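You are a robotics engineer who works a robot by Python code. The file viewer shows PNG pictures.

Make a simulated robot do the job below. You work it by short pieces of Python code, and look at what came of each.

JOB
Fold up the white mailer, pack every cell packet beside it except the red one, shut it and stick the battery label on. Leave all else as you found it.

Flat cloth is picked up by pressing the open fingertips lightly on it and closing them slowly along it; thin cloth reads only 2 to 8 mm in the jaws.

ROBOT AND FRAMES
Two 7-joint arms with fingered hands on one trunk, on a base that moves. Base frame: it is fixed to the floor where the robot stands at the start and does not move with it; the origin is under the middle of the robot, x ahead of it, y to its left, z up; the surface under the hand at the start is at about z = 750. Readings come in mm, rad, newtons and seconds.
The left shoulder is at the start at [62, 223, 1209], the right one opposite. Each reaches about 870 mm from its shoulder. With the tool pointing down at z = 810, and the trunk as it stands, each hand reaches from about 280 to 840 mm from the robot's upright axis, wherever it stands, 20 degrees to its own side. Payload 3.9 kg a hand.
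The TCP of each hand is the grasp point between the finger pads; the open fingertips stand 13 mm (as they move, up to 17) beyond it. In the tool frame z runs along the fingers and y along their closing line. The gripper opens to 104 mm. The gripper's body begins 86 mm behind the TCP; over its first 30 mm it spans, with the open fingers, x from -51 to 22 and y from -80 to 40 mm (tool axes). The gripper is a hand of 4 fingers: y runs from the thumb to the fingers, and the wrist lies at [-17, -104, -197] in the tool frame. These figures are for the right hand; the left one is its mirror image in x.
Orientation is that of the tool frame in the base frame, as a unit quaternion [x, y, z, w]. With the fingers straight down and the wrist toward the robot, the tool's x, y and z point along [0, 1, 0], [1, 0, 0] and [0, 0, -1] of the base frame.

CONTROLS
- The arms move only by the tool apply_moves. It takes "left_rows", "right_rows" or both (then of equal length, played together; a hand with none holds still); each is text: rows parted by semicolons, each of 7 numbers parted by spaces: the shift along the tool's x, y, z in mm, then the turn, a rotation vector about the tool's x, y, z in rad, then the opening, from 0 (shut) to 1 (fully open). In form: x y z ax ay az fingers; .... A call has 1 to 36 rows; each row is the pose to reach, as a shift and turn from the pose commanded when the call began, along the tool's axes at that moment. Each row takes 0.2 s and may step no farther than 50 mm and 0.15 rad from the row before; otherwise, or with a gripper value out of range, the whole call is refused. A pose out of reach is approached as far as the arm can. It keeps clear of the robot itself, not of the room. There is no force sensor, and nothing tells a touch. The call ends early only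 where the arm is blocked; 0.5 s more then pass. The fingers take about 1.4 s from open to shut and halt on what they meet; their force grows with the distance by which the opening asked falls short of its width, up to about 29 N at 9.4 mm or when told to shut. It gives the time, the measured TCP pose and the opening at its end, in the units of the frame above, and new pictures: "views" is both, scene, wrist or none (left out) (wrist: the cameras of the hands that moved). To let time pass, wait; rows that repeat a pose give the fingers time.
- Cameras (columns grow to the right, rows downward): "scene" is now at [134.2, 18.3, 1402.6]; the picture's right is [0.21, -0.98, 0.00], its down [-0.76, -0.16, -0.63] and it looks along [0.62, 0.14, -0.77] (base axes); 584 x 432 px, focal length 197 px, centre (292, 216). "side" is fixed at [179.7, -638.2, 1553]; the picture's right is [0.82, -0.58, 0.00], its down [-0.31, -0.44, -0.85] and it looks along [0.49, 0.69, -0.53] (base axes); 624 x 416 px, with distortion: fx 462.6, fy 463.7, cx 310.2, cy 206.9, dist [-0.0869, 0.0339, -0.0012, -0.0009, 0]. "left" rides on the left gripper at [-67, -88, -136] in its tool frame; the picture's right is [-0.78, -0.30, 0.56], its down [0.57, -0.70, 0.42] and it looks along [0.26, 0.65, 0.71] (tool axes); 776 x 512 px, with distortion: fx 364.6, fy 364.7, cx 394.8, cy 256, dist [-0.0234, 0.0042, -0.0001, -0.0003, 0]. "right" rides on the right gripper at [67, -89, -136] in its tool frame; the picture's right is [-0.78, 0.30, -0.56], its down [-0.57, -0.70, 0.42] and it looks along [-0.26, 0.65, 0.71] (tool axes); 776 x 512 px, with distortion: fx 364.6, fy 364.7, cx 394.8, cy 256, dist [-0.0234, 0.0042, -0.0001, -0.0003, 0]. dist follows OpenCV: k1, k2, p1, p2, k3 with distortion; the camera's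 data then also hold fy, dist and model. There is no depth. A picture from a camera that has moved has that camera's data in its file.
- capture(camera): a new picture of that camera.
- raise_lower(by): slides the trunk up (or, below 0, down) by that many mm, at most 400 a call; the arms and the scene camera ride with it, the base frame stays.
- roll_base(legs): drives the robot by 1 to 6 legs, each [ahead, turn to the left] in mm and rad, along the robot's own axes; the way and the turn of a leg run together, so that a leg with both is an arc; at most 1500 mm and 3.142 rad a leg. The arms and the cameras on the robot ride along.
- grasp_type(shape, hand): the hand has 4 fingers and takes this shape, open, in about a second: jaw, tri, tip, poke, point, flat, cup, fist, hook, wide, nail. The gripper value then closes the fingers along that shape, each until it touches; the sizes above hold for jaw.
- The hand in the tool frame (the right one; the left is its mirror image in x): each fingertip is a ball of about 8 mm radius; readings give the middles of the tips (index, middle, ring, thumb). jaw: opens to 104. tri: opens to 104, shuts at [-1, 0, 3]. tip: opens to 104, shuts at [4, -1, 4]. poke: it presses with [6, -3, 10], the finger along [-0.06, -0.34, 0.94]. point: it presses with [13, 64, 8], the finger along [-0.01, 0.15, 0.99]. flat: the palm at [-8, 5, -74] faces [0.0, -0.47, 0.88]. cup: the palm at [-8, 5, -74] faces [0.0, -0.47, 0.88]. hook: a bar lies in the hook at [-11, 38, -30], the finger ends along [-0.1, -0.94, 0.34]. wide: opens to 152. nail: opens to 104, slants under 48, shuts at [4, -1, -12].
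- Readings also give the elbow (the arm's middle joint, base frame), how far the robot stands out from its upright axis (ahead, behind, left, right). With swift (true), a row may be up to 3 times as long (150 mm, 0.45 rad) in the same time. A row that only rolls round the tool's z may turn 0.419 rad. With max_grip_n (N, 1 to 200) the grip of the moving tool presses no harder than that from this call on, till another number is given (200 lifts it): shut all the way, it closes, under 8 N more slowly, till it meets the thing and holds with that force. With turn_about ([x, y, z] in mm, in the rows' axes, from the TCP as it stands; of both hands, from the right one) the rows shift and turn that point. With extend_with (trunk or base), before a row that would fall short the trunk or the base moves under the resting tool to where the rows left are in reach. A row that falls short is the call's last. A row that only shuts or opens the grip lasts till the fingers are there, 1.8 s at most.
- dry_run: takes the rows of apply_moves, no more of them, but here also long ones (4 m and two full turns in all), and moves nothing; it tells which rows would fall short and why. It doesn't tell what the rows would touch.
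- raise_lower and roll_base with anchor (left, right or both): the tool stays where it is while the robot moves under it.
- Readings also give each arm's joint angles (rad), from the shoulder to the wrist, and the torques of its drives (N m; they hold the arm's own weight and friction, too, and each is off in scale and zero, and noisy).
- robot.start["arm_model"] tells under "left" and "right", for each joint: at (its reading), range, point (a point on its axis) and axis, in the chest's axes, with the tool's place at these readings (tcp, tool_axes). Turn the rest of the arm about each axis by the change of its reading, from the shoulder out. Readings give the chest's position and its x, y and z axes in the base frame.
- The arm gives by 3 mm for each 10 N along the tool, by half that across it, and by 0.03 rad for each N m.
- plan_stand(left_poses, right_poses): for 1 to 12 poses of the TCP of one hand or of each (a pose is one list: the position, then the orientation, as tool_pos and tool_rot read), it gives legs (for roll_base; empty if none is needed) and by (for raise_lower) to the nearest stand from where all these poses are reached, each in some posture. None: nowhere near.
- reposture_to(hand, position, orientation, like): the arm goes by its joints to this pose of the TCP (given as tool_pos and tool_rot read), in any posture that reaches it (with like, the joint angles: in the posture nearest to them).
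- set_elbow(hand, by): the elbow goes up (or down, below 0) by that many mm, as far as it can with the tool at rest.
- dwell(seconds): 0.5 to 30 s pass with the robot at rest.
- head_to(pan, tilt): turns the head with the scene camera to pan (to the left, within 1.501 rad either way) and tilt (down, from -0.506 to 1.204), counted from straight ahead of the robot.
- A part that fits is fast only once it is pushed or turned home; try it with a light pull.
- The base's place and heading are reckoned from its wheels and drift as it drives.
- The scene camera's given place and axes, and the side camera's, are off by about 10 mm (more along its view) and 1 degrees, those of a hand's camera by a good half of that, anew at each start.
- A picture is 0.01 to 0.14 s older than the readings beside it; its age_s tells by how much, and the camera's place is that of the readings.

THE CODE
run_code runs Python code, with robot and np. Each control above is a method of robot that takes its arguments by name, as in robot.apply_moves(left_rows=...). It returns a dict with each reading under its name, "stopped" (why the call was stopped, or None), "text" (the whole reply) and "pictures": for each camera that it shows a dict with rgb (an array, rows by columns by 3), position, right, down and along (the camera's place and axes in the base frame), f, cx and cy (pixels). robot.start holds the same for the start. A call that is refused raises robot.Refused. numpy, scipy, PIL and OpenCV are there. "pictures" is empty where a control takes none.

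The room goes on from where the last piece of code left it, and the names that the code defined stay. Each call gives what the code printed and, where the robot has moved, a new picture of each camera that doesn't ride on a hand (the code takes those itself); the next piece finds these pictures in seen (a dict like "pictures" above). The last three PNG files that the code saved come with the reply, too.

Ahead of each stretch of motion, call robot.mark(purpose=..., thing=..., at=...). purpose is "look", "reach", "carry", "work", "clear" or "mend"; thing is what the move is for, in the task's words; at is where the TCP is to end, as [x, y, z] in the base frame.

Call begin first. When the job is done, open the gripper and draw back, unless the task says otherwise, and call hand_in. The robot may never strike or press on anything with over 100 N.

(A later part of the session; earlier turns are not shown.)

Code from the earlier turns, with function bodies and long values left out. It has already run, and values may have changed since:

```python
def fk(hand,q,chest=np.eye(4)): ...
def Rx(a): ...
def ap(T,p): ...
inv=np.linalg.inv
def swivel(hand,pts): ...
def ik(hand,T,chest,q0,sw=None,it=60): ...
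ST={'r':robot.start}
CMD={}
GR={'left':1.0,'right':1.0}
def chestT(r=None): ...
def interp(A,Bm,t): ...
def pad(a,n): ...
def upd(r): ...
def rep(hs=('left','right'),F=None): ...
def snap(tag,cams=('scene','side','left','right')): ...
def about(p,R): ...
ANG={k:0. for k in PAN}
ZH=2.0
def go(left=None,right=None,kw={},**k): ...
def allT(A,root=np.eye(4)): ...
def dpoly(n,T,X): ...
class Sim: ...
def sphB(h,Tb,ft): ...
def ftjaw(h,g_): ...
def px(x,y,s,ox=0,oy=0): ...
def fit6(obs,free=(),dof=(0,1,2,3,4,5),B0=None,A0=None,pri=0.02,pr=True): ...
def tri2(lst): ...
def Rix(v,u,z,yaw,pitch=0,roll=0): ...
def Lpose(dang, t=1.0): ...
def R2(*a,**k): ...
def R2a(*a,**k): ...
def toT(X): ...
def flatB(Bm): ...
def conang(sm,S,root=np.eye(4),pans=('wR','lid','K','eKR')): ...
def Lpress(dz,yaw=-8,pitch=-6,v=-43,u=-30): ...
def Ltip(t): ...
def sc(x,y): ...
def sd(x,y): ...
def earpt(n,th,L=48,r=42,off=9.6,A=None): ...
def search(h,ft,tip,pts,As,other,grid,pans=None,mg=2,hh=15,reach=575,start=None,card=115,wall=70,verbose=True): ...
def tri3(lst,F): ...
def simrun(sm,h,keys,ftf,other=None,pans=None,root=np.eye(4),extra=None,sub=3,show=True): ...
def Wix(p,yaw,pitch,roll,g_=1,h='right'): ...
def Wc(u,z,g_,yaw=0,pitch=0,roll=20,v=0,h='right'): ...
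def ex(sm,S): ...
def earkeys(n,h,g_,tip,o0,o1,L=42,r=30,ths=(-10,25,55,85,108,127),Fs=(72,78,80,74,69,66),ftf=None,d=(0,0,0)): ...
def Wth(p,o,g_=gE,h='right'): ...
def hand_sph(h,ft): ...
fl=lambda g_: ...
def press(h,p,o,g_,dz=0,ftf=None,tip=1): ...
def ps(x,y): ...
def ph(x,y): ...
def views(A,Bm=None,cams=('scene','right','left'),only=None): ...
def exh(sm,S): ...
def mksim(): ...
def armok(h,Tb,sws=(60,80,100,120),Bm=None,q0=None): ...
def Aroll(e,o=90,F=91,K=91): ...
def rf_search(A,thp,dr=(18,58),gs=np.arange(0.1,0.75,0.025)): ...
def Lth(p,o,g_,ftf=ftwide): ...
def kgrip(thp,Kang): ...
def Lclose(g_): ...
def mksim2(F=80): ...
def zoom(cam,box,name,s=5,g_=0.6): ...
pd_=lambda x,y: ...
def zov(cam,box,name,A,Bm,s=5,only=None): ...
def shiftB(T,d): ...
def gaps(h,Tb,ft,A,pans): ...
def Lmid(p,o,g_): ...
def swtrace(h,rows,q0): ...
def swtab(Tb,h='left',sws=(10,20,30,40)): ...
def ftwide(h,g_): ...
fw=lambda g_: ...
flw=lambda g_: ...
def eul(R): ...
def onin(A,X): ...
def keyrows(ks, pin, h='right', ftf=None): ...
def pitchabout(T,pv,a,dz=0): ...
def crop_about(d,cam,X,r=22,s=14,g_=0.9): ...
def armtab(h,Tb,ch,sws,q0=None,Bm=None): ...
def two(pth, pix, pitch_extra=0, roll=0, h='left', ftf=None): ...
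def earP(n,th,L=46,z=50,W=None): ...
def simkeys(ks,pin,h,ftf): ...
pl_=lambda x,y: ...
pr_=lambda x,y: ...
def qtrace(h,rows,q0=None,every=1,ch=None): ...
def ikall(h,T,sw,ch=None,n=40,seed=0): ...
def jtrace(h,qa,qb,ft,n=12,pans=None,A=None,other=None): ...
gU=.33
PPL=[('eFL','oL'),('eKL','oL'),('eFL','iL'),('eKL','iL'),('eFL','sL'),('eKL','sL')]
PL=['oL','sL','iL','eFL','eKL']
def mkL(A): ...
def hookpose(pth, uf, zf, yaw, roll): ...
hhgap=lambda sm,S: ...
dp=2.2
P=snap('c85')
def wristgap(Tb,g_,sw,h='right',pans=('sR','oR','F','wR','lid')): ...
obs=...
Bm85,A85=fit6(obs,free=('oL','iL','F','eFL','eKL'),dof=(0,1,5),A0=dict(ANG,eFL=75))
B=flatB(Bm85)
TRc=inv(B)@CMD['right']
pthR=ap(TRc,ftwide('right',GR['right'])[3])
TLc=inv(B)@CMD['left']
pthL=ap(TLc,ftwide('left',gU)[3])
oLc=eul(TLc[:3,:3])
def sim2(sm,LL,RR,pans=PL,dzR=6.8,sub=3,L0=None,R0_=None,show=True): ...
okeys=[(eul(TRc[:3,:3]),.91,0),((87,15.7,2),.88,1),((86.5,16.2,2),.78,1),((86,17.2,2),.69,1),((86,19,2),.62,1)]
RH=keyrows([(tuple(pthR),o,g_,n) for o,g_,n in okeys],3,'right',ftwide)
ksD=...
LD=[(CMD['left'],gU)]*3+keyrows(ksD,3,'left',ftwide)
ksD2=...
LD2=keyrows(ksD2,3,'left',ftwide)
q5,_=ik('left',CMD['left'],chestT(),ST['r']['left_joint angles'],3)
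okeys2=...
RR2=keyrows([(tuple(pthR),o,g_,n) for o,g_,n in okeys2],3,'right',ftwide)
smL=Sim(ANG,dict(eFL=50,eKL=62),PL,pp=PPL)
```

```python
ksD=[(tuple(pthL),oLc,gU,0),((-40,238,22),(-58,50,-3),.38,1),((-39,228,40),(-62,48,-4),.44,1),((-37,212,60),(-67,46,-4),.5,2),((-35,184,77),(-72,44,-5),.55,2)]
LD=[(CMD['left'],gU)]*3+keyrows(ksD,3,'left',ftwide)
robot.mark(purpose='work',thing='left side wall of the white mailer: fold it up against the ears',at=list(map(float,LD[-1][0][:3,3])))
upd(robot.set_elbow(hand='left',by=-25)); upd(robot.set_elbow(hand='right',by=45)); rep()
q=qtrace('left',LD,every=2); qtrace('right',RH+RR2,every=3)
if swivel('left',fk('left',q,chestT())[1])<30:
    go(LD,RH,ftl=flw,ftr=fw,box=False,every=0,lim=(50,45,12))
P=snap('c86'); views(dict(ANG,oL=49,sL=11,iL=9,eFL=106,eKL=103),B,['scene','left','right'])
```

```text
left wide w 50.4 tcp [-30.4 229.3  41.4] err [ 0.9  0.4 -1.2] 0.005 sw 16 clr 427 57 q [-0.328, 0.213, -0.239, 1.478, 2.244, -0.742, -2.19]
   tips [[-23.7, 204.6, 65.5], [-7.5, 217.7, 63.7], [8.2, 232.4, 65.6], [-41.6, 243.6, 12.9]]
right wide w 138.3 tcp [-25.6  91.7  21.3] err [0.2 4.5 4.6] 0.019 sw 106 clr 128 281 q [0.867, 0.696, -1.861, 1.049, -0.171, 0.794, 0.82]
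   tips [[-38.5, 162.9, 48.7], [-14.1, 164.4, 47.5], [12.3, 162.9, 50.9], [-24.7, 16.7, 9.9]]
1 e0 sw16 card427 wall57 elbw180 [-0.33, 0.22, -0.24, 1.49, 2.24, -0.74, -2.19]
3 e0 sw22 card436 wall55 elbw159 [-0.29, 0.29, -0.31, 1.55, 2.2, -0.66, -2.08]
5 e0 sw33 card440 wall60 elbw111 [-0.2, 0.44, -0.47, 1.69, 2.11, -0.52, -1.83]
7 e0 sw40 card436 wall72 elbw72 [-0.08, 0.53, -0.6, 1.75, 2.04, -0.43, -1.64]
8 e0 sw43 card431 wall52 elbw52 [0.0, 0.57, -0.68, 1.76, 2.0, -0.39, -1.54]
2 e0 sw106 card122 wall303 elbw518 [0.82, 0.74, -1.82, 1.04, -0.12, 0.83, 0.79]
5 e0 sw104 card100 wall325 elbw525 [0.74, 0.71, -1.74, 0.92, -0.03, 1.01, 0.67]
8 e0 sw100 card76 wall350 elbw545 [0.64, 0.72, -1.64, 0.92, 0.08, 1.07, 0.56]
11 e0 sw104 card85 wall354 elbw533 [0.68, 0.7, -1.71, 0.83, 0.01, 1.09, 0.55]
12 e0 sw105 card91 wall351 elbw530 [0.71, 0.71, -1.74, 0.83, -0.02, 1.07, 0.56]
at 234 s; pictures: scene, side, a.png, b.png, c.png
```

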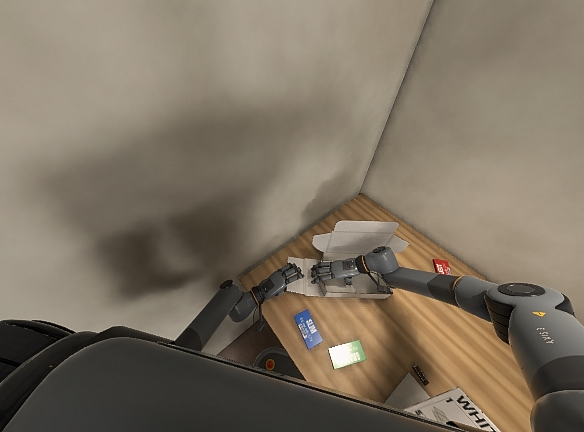

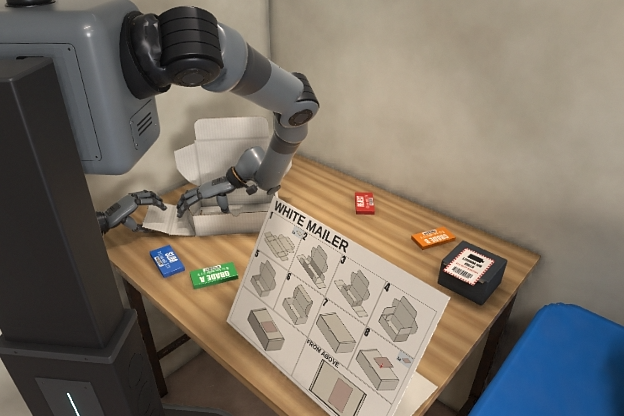

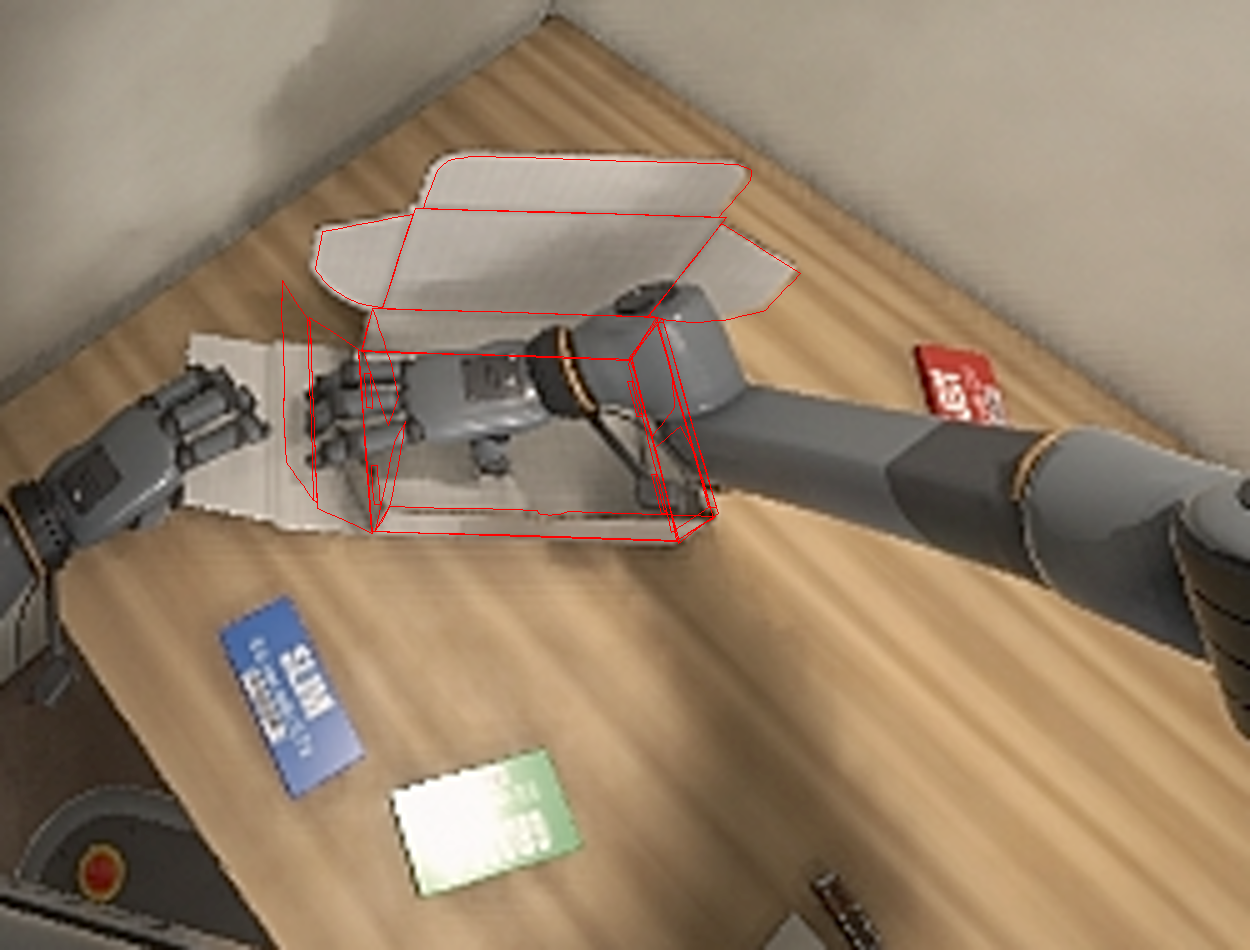

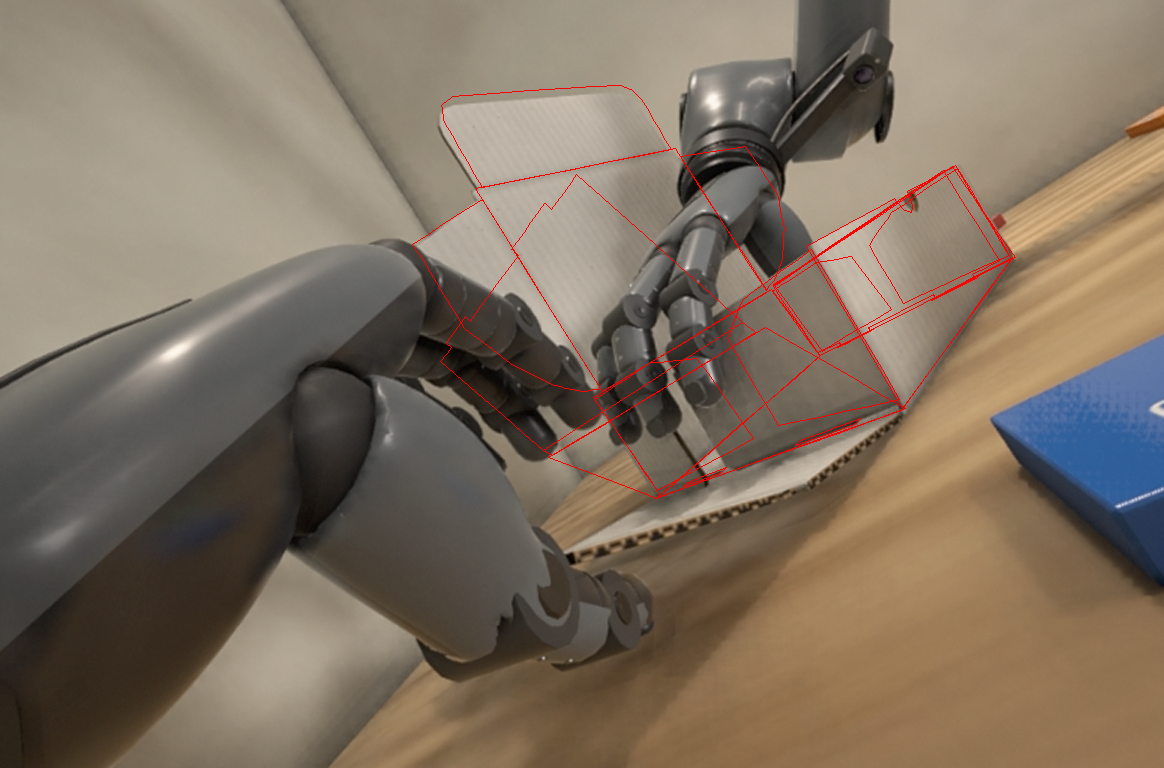

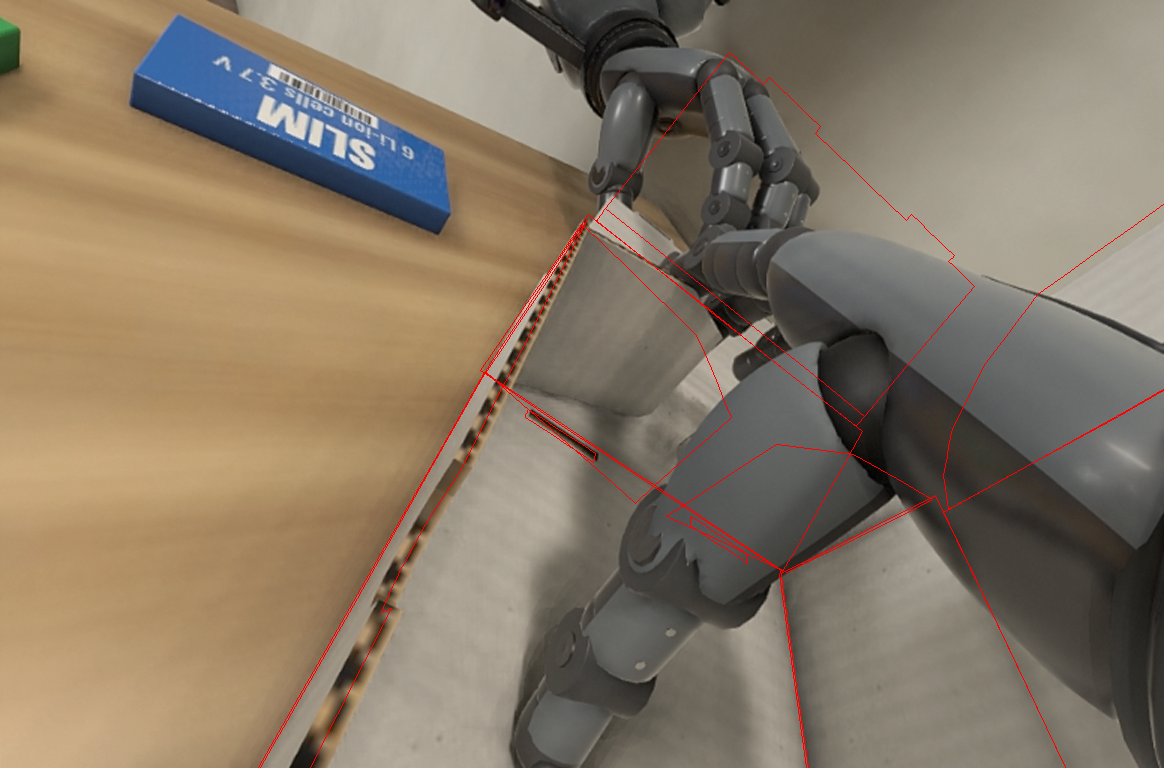

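```python
for oE in ((-55,52,-3),(-55,48,-10),(-50,50,-8)):
  f=lambda t:tuple(np.array(oLc)*(1-t)+np.array(oE)*t)
  ksD=[(tuple(pthL),oLc,gU,0),((-40,238,22),f(.2),.37,1),((-39,228,40),f(.4),.42,1),((-37,212,60),f(.7),.47,2),((-35,184,77),f(1),.5,2)]
  LD=[(CMD['left'],gU)]*3+keyrows(ksD,3,'left',ftwide)
  ksD2=[ksD[-1],((-33,163,84),oE,.52,1),((-31,137,86),oE,.52,2),((-30,124,90),oE,.5,1),((-30,112,96),oE,.46,1)]
  LD2=keyrows(ksD2,3,'left',ftwide)
  print(oE); qtrace('left',LD+LD2,every=3)
  smL=Sim(ANG,dict(eFL=50,eKL=62),PL,pp=PPL)
  if oE==(-55,52,-3): sim2(smL,LD,RH); sim2(smL,[LD[-1]],RR2,L0=LD[-1],R0_=RH[-1],show=False); sim2(smL,LD2,[RR2[-1]],L0=LD[-1],R0_=RR2[-1])
```

```text
(-55, 52, -3)
2 e0 sw16 card427 wall57 elbw180 [-0.33, 0.22, -0.24, 1.49, 2.24, -0.74, -2.19]
5 e0 sw16 card419 wall76 elbw172 [-0.34, 0.27, -0.34, 1.67, 2.19, -0.57, -2.07]
8 e0 sw14 card397 wall102 elbw161 [-0.29, 0.3, -0.44, 1.76, 2.14, -0.41, -1.98]
11 e0 sw10 card364 wall132 elbw157 [-0.21, 0.25, -0.53, 1.74, 2.1, -0.29, -1.96]
13 e0 sw9 card347 wall148 elbw155 [-0.18, 0.23, -0.58, 1.73, 2.08, -0.23, -1.94]
0 Lth [-44. 244.  14.] Lmid [ -8. 217.  66.] Rmid [ -5. 159.  43.] end [259.  43.] hh36 gR25 gLf24 oL=9 sL=8 iL=7 eFL=68 eKL=68 | iL<34@(-65,276,-9) 0.2N; eFL<63@(-145,173,-7) 0.3N; eKL<84@(140,182,-7) 0.1N
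1 Lth [-44. 244.  14.] Lmid [ -8. 217.  66.] Rmid [ -4. 144.  41.] end [259.  43.] hh51 gR25 gLf24 oL=9 sL=8 iL=7 eFL=85 eKL=82 | iL<34@(-65,276,-9) 0.2N; eFL<63@(-142,168,-10) 0.4N; eKL<84@(139,176,-10) 0.2N
2 Lth [-44. 244.  14.] Lmid [ -8. 217.  66.] Rmid [ -4. 129.  39.] end [259.  43.] hh63 gR26 gLf24 oL=9 sL=8 iL=7 eFL=98 eKL=94 | iL<34@(-65,276,-9) 0.2N; eFL<63@(-142,167,-10) 0.5N; eKL<84@(138,173,-10) 0.3N
3 Lth [-40. 238.  22.] Lmid [ -2. 208.  78.] Rmid [ -5. 118.  40.] end [254.  55.] hh66 gR28 gLf27 oL=13 sL=9 iL=9 eFL=106 eKL=103 | iL<34@(-61,272,-12) 0.2N; eFL<63@(-143,167,-10) 0.6N; eKL<84@(139,174,-10) 0.4N
4 Lth [-39. 228.  40.] Lmid [  2. 194. 102.] Rmid [ -5. 118.  40.] end [243.  75.] hh56 gR27 gLf34 oL=18 sL=13 iL=12 eFL=106 eKL=103 | iL<34@(-59,269,-13) 0.2N; eFL<63@(-143,167,-10) 0.6N; eKL<84@(139,174,-10) 0.4N
5 Lth [-38. 220.  50.] Lmid [  5. 184. 115.] Rmid [ -5. 118.  40.] end [234.  86.] hh51 gR26 gLf37 oL=22 sL=15 iL=14 eFL=106 eKL=103 | iL<34@(-57,267,-13) 0.2N; eFL<63@(-143,167,-10) 0.6N; eKL<84@(139,174,-10) 0.4N
6 Lth [-37. 212.  60.] Lmid [  7. 175. 128.] Rmid [ -5. 118.  40.] end [226.  97.] hh50 gR24 gLf39 oL=28 sL=14 iL=13 eFL=106 eKL=103 | iL<39@(-37,227,-10) 0.3N; eFL<63@(-143,167,-10) 0.6N; eKL<84@(139,174,-10) 0.4N
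7 Lth [-36. 198.  69.] Lmid [  9. 159. 139.] Rmid [ -5. 118.  40.] end [213. 112.] hh48 gR20 gLf37 oL=40 sL=11 iL=9 eFL=106 eKL=103 | iL<39@(-36,220,-10) 0.4N; eFL<63@(-143,167,-10) 0.6N; eKL<84@(139,174,-10) 0.4N
8 Lth [-35. 184.  77.] Lmid [ 11. 144. 149.] Rmid [ -5. 118.  40.] end [193. 127.] hh46 gR15 gLf31 oL=49 sL=11 iL=8 eFL=106 eKL=103 | iL<39@(-35,216,-10) 0.5N; eFL<63@(-143,167,-10) 0.6N; eKL<84@(139,174,-10) 0.4N
0 Lth [-33. 163.  84.] Lmid [ 14. 122. 158.] Rmid [-11.  52.  27.] end [162. 141.] hh77 gR60 gLf20 oL=64 sL=11 iL=7 eFL=87 eKL=87 | iL<39@(-33,209,-10) 0.6N
1 Lth [-32. 150.  85.] Lmid [ 15. 109. 159.] Rmid [-11.  52.  27.] end [143. 146.] hh68 gR60 gLf13 oL=73 sL=9 iL=5 eFL=88 eKL=88 | iL<39@(-32,205,-10) 0.7N
2 Lth [-31. 137.  86.] Lmid [ 16.  96. 160.] Rmid [-11.  52.  27.] end [123. 149.] hh58 gR55 gLf6 oL=82 sL=8 iL=4 eFL=89 eKL=89 | iL<39@(-31,202,-10) 0.7N
3 Lth [-30. 124.  90.] Lmid [ 16.  84. 162.] Rmid [-11.  52.  27.] end [ 98. 147.] hh50 gR46 gLf5 oL=90 sL=10 iL=6 eFL=90 eKL=90 | iL<39@(-30,204,-9) 0.8N
4 Lth [-30. 112.  96.] Lmid [ 13.  75. 163.] Rmid [-11.  52.  27.] end [ 67. 129.] hh41 gR31 gLf23 oL=90 sL=26 iL=18 eFL=90 eKL=90 | iL<39@(-30,210,-9) 1.4N
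(-55, 48, -10)
2 e0 sw16 card427 wall57 elbw180 [-0.33, 0.22, -0.24, 1.49, 2.24, -0.74, -2.19]
5 e0 sw20 card424 wall74 elbw156 [-0.31, 0.32, -0.38, 1.68, 2.19, -0.5, -1.95]
8 e0 sw25 card407 wall99 elbw119 [-0.21, 0.42, -0.54, 1.78, 2.14, -0.27, -1.75]
11 e0 sw24 card376 wall107 elbw107 [-0.1, 0.39, -0.66, 1.76, 2.12, -0.13, -1.71]
13 e0 sw24 card359 wall100 elbw100 [-0.04, 0.38, -0.72, 1.75, 2.12, -0.06, -1.69]
(-50, 50, -8)
2 e0 sw16 card427 wall57 elbw180 [-0.33, 0.22, -0.24, 1.49, 2.24, -0.74, -2.19]
5 e0 sw15 card414 wall81 elbw175 [-0.35, 0.27, -0.34, 1.68, 2.2, -0.51, -2.03]
8 e0 sw13 card389 wall110 elbw161 [-0.3, 0.3, -0.46, 1.78, 2.16, -0.29, -1.91]
11 e0 sw10 card356 wall139 elbw156 [-0.22, 0.26, -0.56, 1.76, 2.13, -0.18, -1.9]
13 e0 sw9 card338 wall154 elbw154 [-0.18, 0.24, -0.61, 1.75, 2.13, -0.12, -1.89]
at 234 s; pictures: none, as the robot has not moved
```

```python
oE=(-58,52,-2)
f=lambda t:tuple(np.array(oLc)*(1-t)+np.array(oE)*t)
ksD=[(tuple(pthL),oLc,gU,0),((-40,238,22),f(.2),.37,1),((-39,228,40),f(.4),.43,1),((-37,212,60),f(.7),.5,2),((-35,184,77),f(1),.56,2)]
LD=[(CMD['left'],gU)]*4+keyrows(ksD,3,'left',ftwide)
okeys=[(eul((inv(B)@CMD['right'])[:3,:3]),.91,0),((86.5,15.2,2),.88,1),((86,15.7,2),.78,1),((85.5,16.7,2),.69,1),((85.5,18.5,2),.61,1)]
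RH=keyrows([(tuple(pthR),o,g_,n) for o,g_,n in okeys],3,'right',ftwide)
qtrace('left',LD,every=3)
go(LD,RH,ftl=flw,ftr=fw,box=False,every=0,lim=(50,45,12))
P=snap('c87'); views(dict(ANG,oL=49,sL=11,iL=9,eFL=106,eKL=103),B,['scene','left','right'])
```

```text
2 e0 sw16 card427 wall57 elbw180 [-0.33, 0.22, -0.24, 1.49, 2.24, -0.74, -2.19]
5 e0 sw17 card426 wall67 elbw170 [-0.33, 0.27, -0.31, 1.62, 2.2, -0.62, -2.09]
8 e0 sw18 card411 wall88 elbw154 [-0.29, 0.32, -0.42, 1.74, 2.15, -0.48, -1.98]
9 e0 sw18 card402 wall97 elbw147 [-0.26, 0.33, -0.46, 1.76, 2.12, -0.42, -1.95]
DRY 10 ['every row is in reach']
left wide w 86.1 tcp [-18.  158.4 117.3] err [-0.3 -0.7 -2. ] 0.003 sw 17 clr 400 99 q [-0.264, 0.311, -0.449, 1.749, 2.121, -0.442, -1.953]
   tips [[-8.8, 124.9, 154.7], [11.0, 136.7, 153.5], [29.1, 151.8, 156.0], [-37.2, 185.3, 71.8]]
right wide w 93.9 tcp [-19.9  58.4  28.7] err [ 0.5 -4.5  6. ] 0.041 sw 107 clr 126 310 q [0.829, 0.768, -1.81, 1.068, -0.134, 0.801, 0.801]
   tips [[-26.7, 103.5, 35.0], [-3.5, 108.6, 37.9], [22.3, 121.6, 54.3], [-24.5, 10.9, 10.4]]
at 237 s; pictures: scene, side, a.png, b.png, c.png
```

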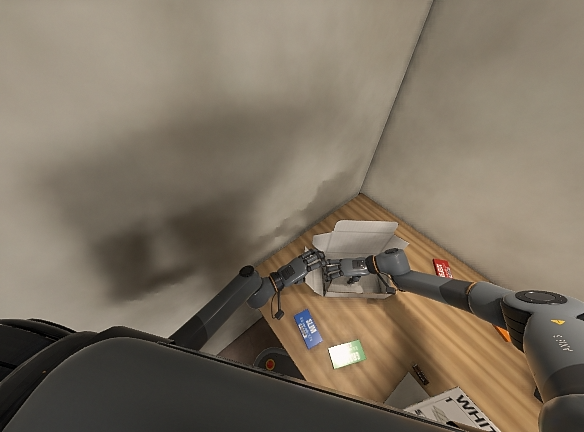

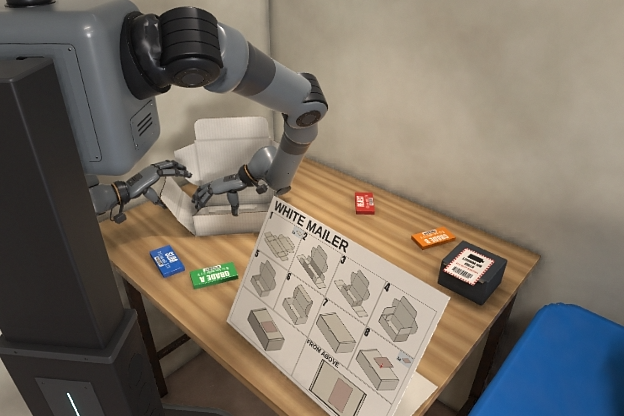

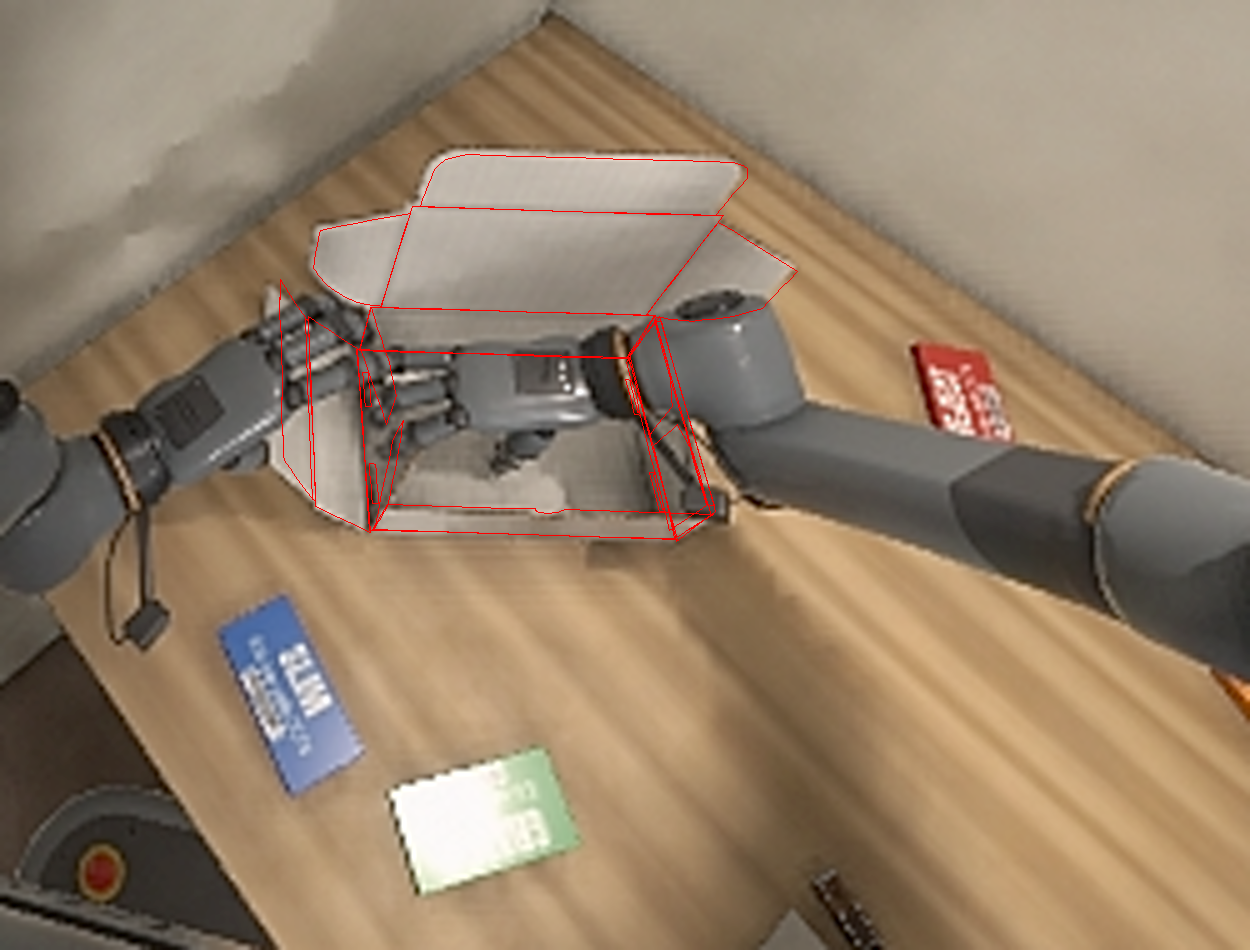

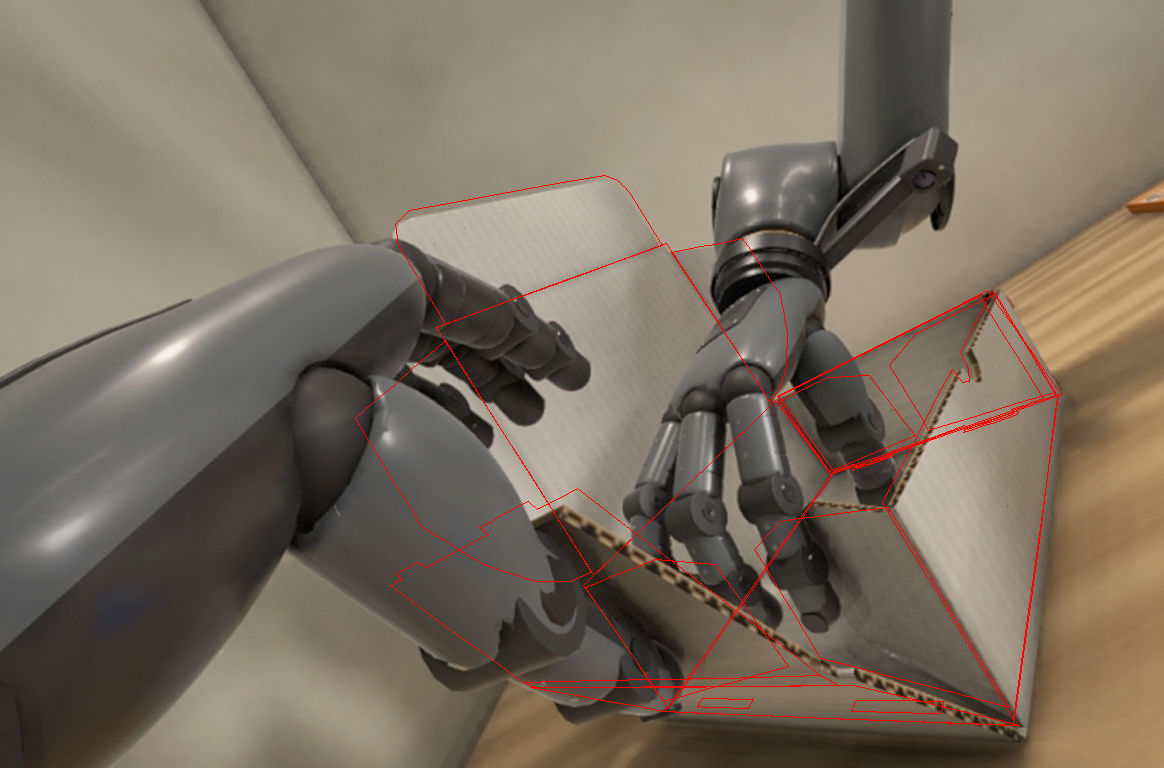

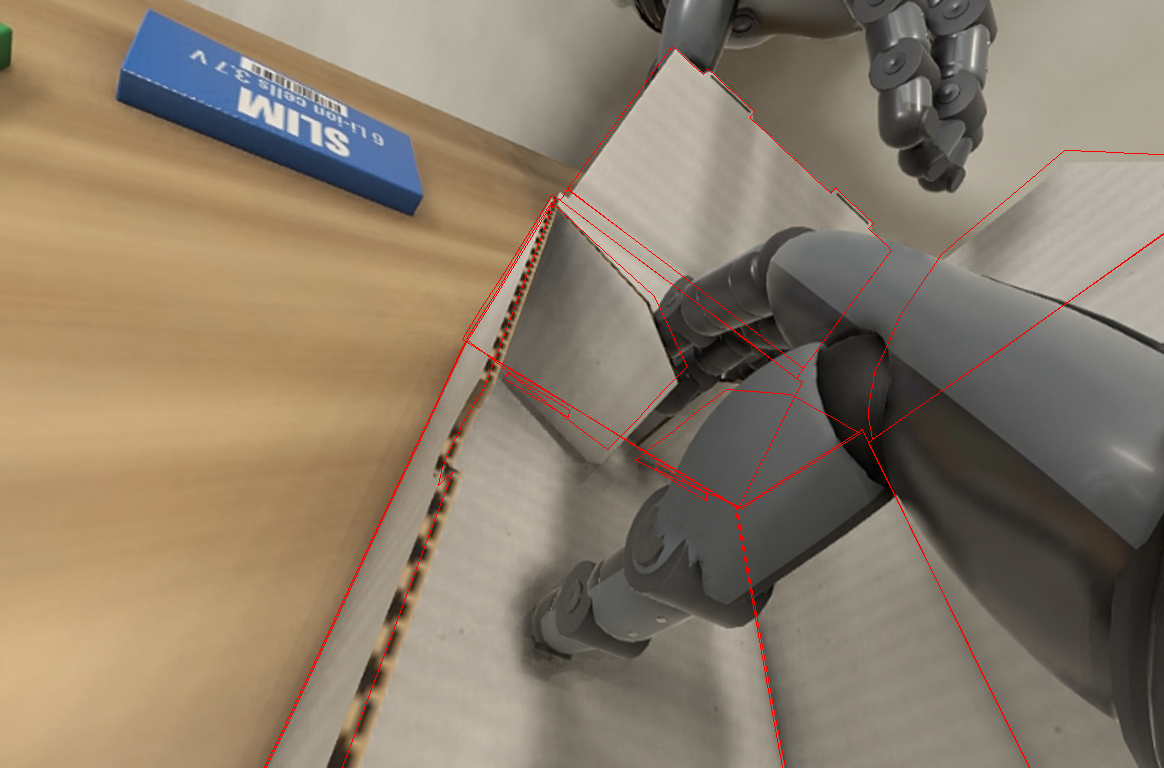

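```python
okeys2=[((85.5,18.5,2),.61,0),((85,27,1),.66,2),((84,36.5,-1),.70,2),((78,36.5,-1),.70,2)]
RR2=keyrows([(tuple(pthR),o,g_,n) for o,g_,n in okeys2],3,'right',ftwide)
LD=keyrows([((-35,184,77),oE,.56,0),((-34,172,83),oE,.58,3)],3,'left',ftwide)
smL=Sim(dict(ANG,oL=48,sL=11,iL=8,eFL=106,eKL=103),dict(eFL=50,eKL=62),PL,pp=PPL); sim2(smL,LD,RR2)
robot.mark(purpose='clear',thing='left ears of the white mailer: leave them against the wall',at=list(map(float,RR2[-1][0][:3,3])))
go(LD,RR2,ftl=flw,ftr=fw,box=True,every=3,lim=(50,45,12))
P=snap('c88'); views(smL.A,B,['scene','left','right'])
```

```text
0 Lth [-35. 180.  79.] Lmid [ 12. 132. 159.] Rmid [ -3. 118.  48.] end [187. 130.] hh45 gR18 gLf36 oL=52 sL=11 iL=8 eFL=105 eKL=103 | iL<39@(-35,215,-10) 0.5N; eFL<64@(-143,168,-10) 0.6N; eKL<85@(139,174,-10) 0.4N
1 Lth [-34. 176.  81.] Lmid [ 12. 127. 162.] Rmid [ -3. 118.  57.] end [181. 133.] hh43 gR22 gLf35 oL=55 sL=11 iL=8 eFL=102 eKL=102 | iL<39@(-34,214,-10) 0.5N; eFL<65@(-144,168,-9) 0.6N; eKL<87@(137,173,-9) 0.4N
2 Lth [-34. 172.  83.] Lmid [ 13. 123. 165.] Rmid [ -3. 116.  68.] end [175. 136.] hh40 gR26 gLf35 oL=58 sL=11 iL=8 eFL=100 eKL=100 | iL<39@(-34,213,-10) 0.5N; eFL<67@(-143,168,-9) 0.5N; eKL<88@(142,174,-7) 0.4N
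3 Lth [-34. 172.  83.] Lmid [ 13. 123. 165.] Rmid [ -4. 114.  78.] end [174. 136.] hh36 gR34 gLf35 oL=57 sL=12 iL=9 eFL=86 eKL=86 | iL<39@(-34,213,-10) 0.6N; eFL<68@(-148,168,+4) 0.0N
4 Lth [-34. 172.  83.] Lmid [ 13. 123. 165.] Rmid [  1. 113.  79.] end [174. 136.] hh36 gR34 gLf35 oL=57 sL=12 iL=9 eFL=86 eKL=86 | iL<39@(-34,213,-10) 0.6N
5 Lth [-34. 172.  83.] Lmid [ 13. 123. 165.] Rmid [  6. 111.  79.] end [174. 136.] hh37 gR34 gLf35 oL=57 sL=12 iL=9 eFL=86 eKL=86 | iL<39@(-34,213,-10) 0.6N
 2 hh(44, tT, iT) | l e0 sw17 j6 -0.4 j7 -1.9 env(325, 106, 74.5) {} | r e0 sw102 j6 1.1 j7 0.6 env(88, 211, -5.5) {eFL: (4.6, iT), oR: (5.6, arm), sR: (5.4, arm)}
 5 hh(43, iT, m1) | l e0 sw17 j6 -0.4 j7 -1.9 env(325, 106, 74.5) {} | r e0 sw99 j6 1.1 j7 0.6 env(73, 210, -5.5) {F: (3.1, arm), eFR: (4.5, arm), oR: (2.2, arm), sR: (4.3, arm)}
DRY 6 ['every row is in reach']
left wide w 87.5 tcp [-17.3 147.  125.3] err [-1.1  0.7 -1.2] 0.004 sw 16 clr 394 106 q [-0.246, 0.316, -0.483, 1.773, 2.094, -0.391, -1.923]
   tips [[-7.7, 111.2, 164.6], [12.4, 124.0, 164.0], [30.3, 139.4, 165.6], [-35.1, 172.0, 81.5]]
right wide w 104.3 tcp [-13.4  62.5  47.8] err [2.3 3.3 6.2] 0.019 sw 100 clr 80 346 q [0.641, 0.74, -1.62, 0.951, 0.063, 1.045, 0.576]
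   tips [[-15.6, 112.2, 76.8], [7.4, 110.5, 81.4], [30.3, 103.8, 85.0], [-21.9, 15.2, 12.7]]
at 240 s; pictures: scene, side, a.png, b.png, c.png
```

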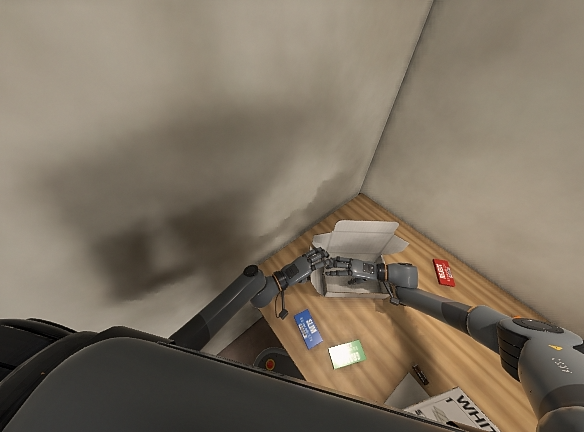

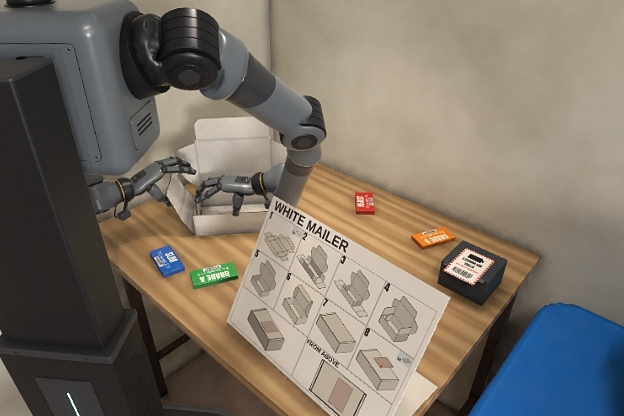

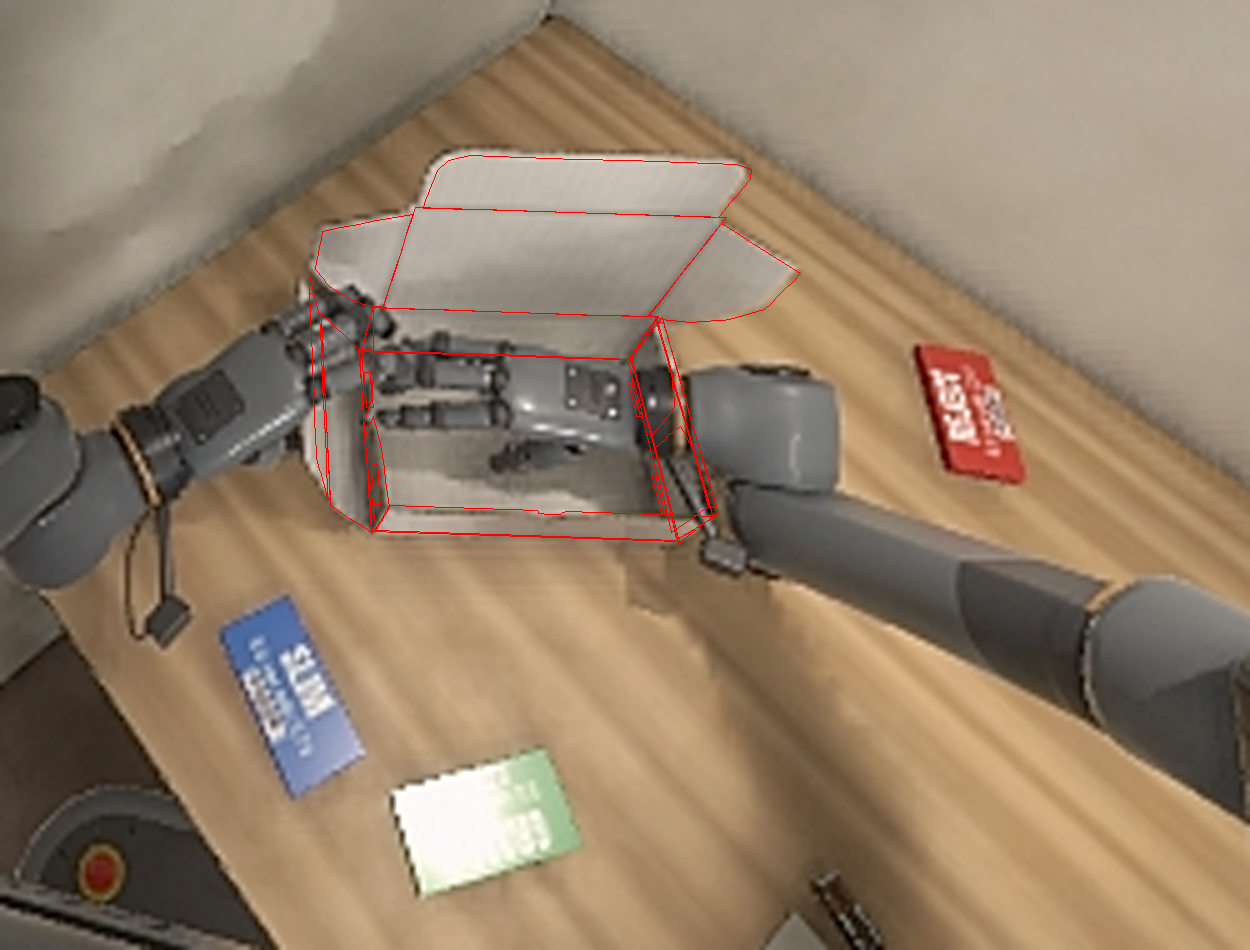

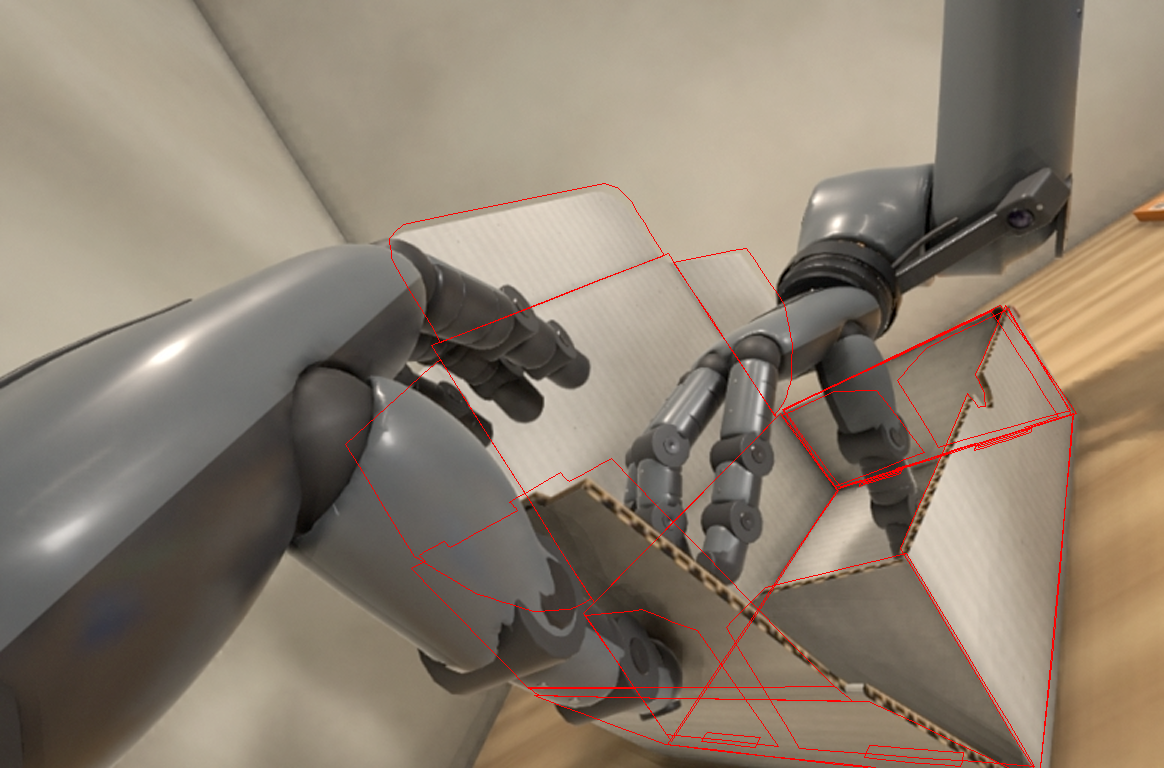

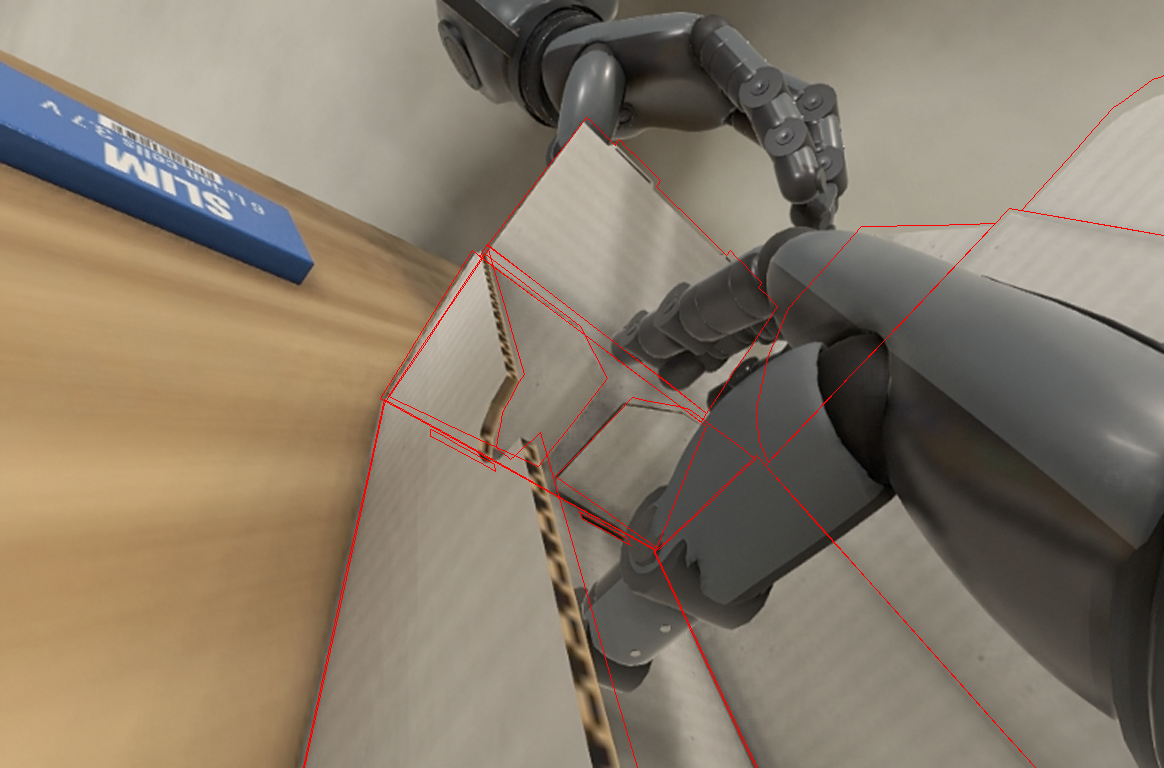

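```python
zoom('scene',(295,210,355,280),'a.png',16,0.9)
zoom('right',(440,110,776,330),'b.png',3.5,0.7)
zoom('side',(150,105,230,215),'c.png',10,0.9)
Ts=allT(dict(ANG,K=87,lid=4,wL=4)); print(ap(Ts['wL'],np.array([[152,121,ZH],[163,137,ZH],[185,155,ZH],[213,169,ZH],[267,169,ZH]])).round(1))
```

```text
[[ 78.1 121.   78.4]
 [ 76.8 136.9  89.4]
 [ 75.2 154.9 111.3]
 [ 73.7 168.9 139.3]
 [ 72.8 168.9 193.3]]
at 240 s; pictures: a.png, b.png, c.png
```

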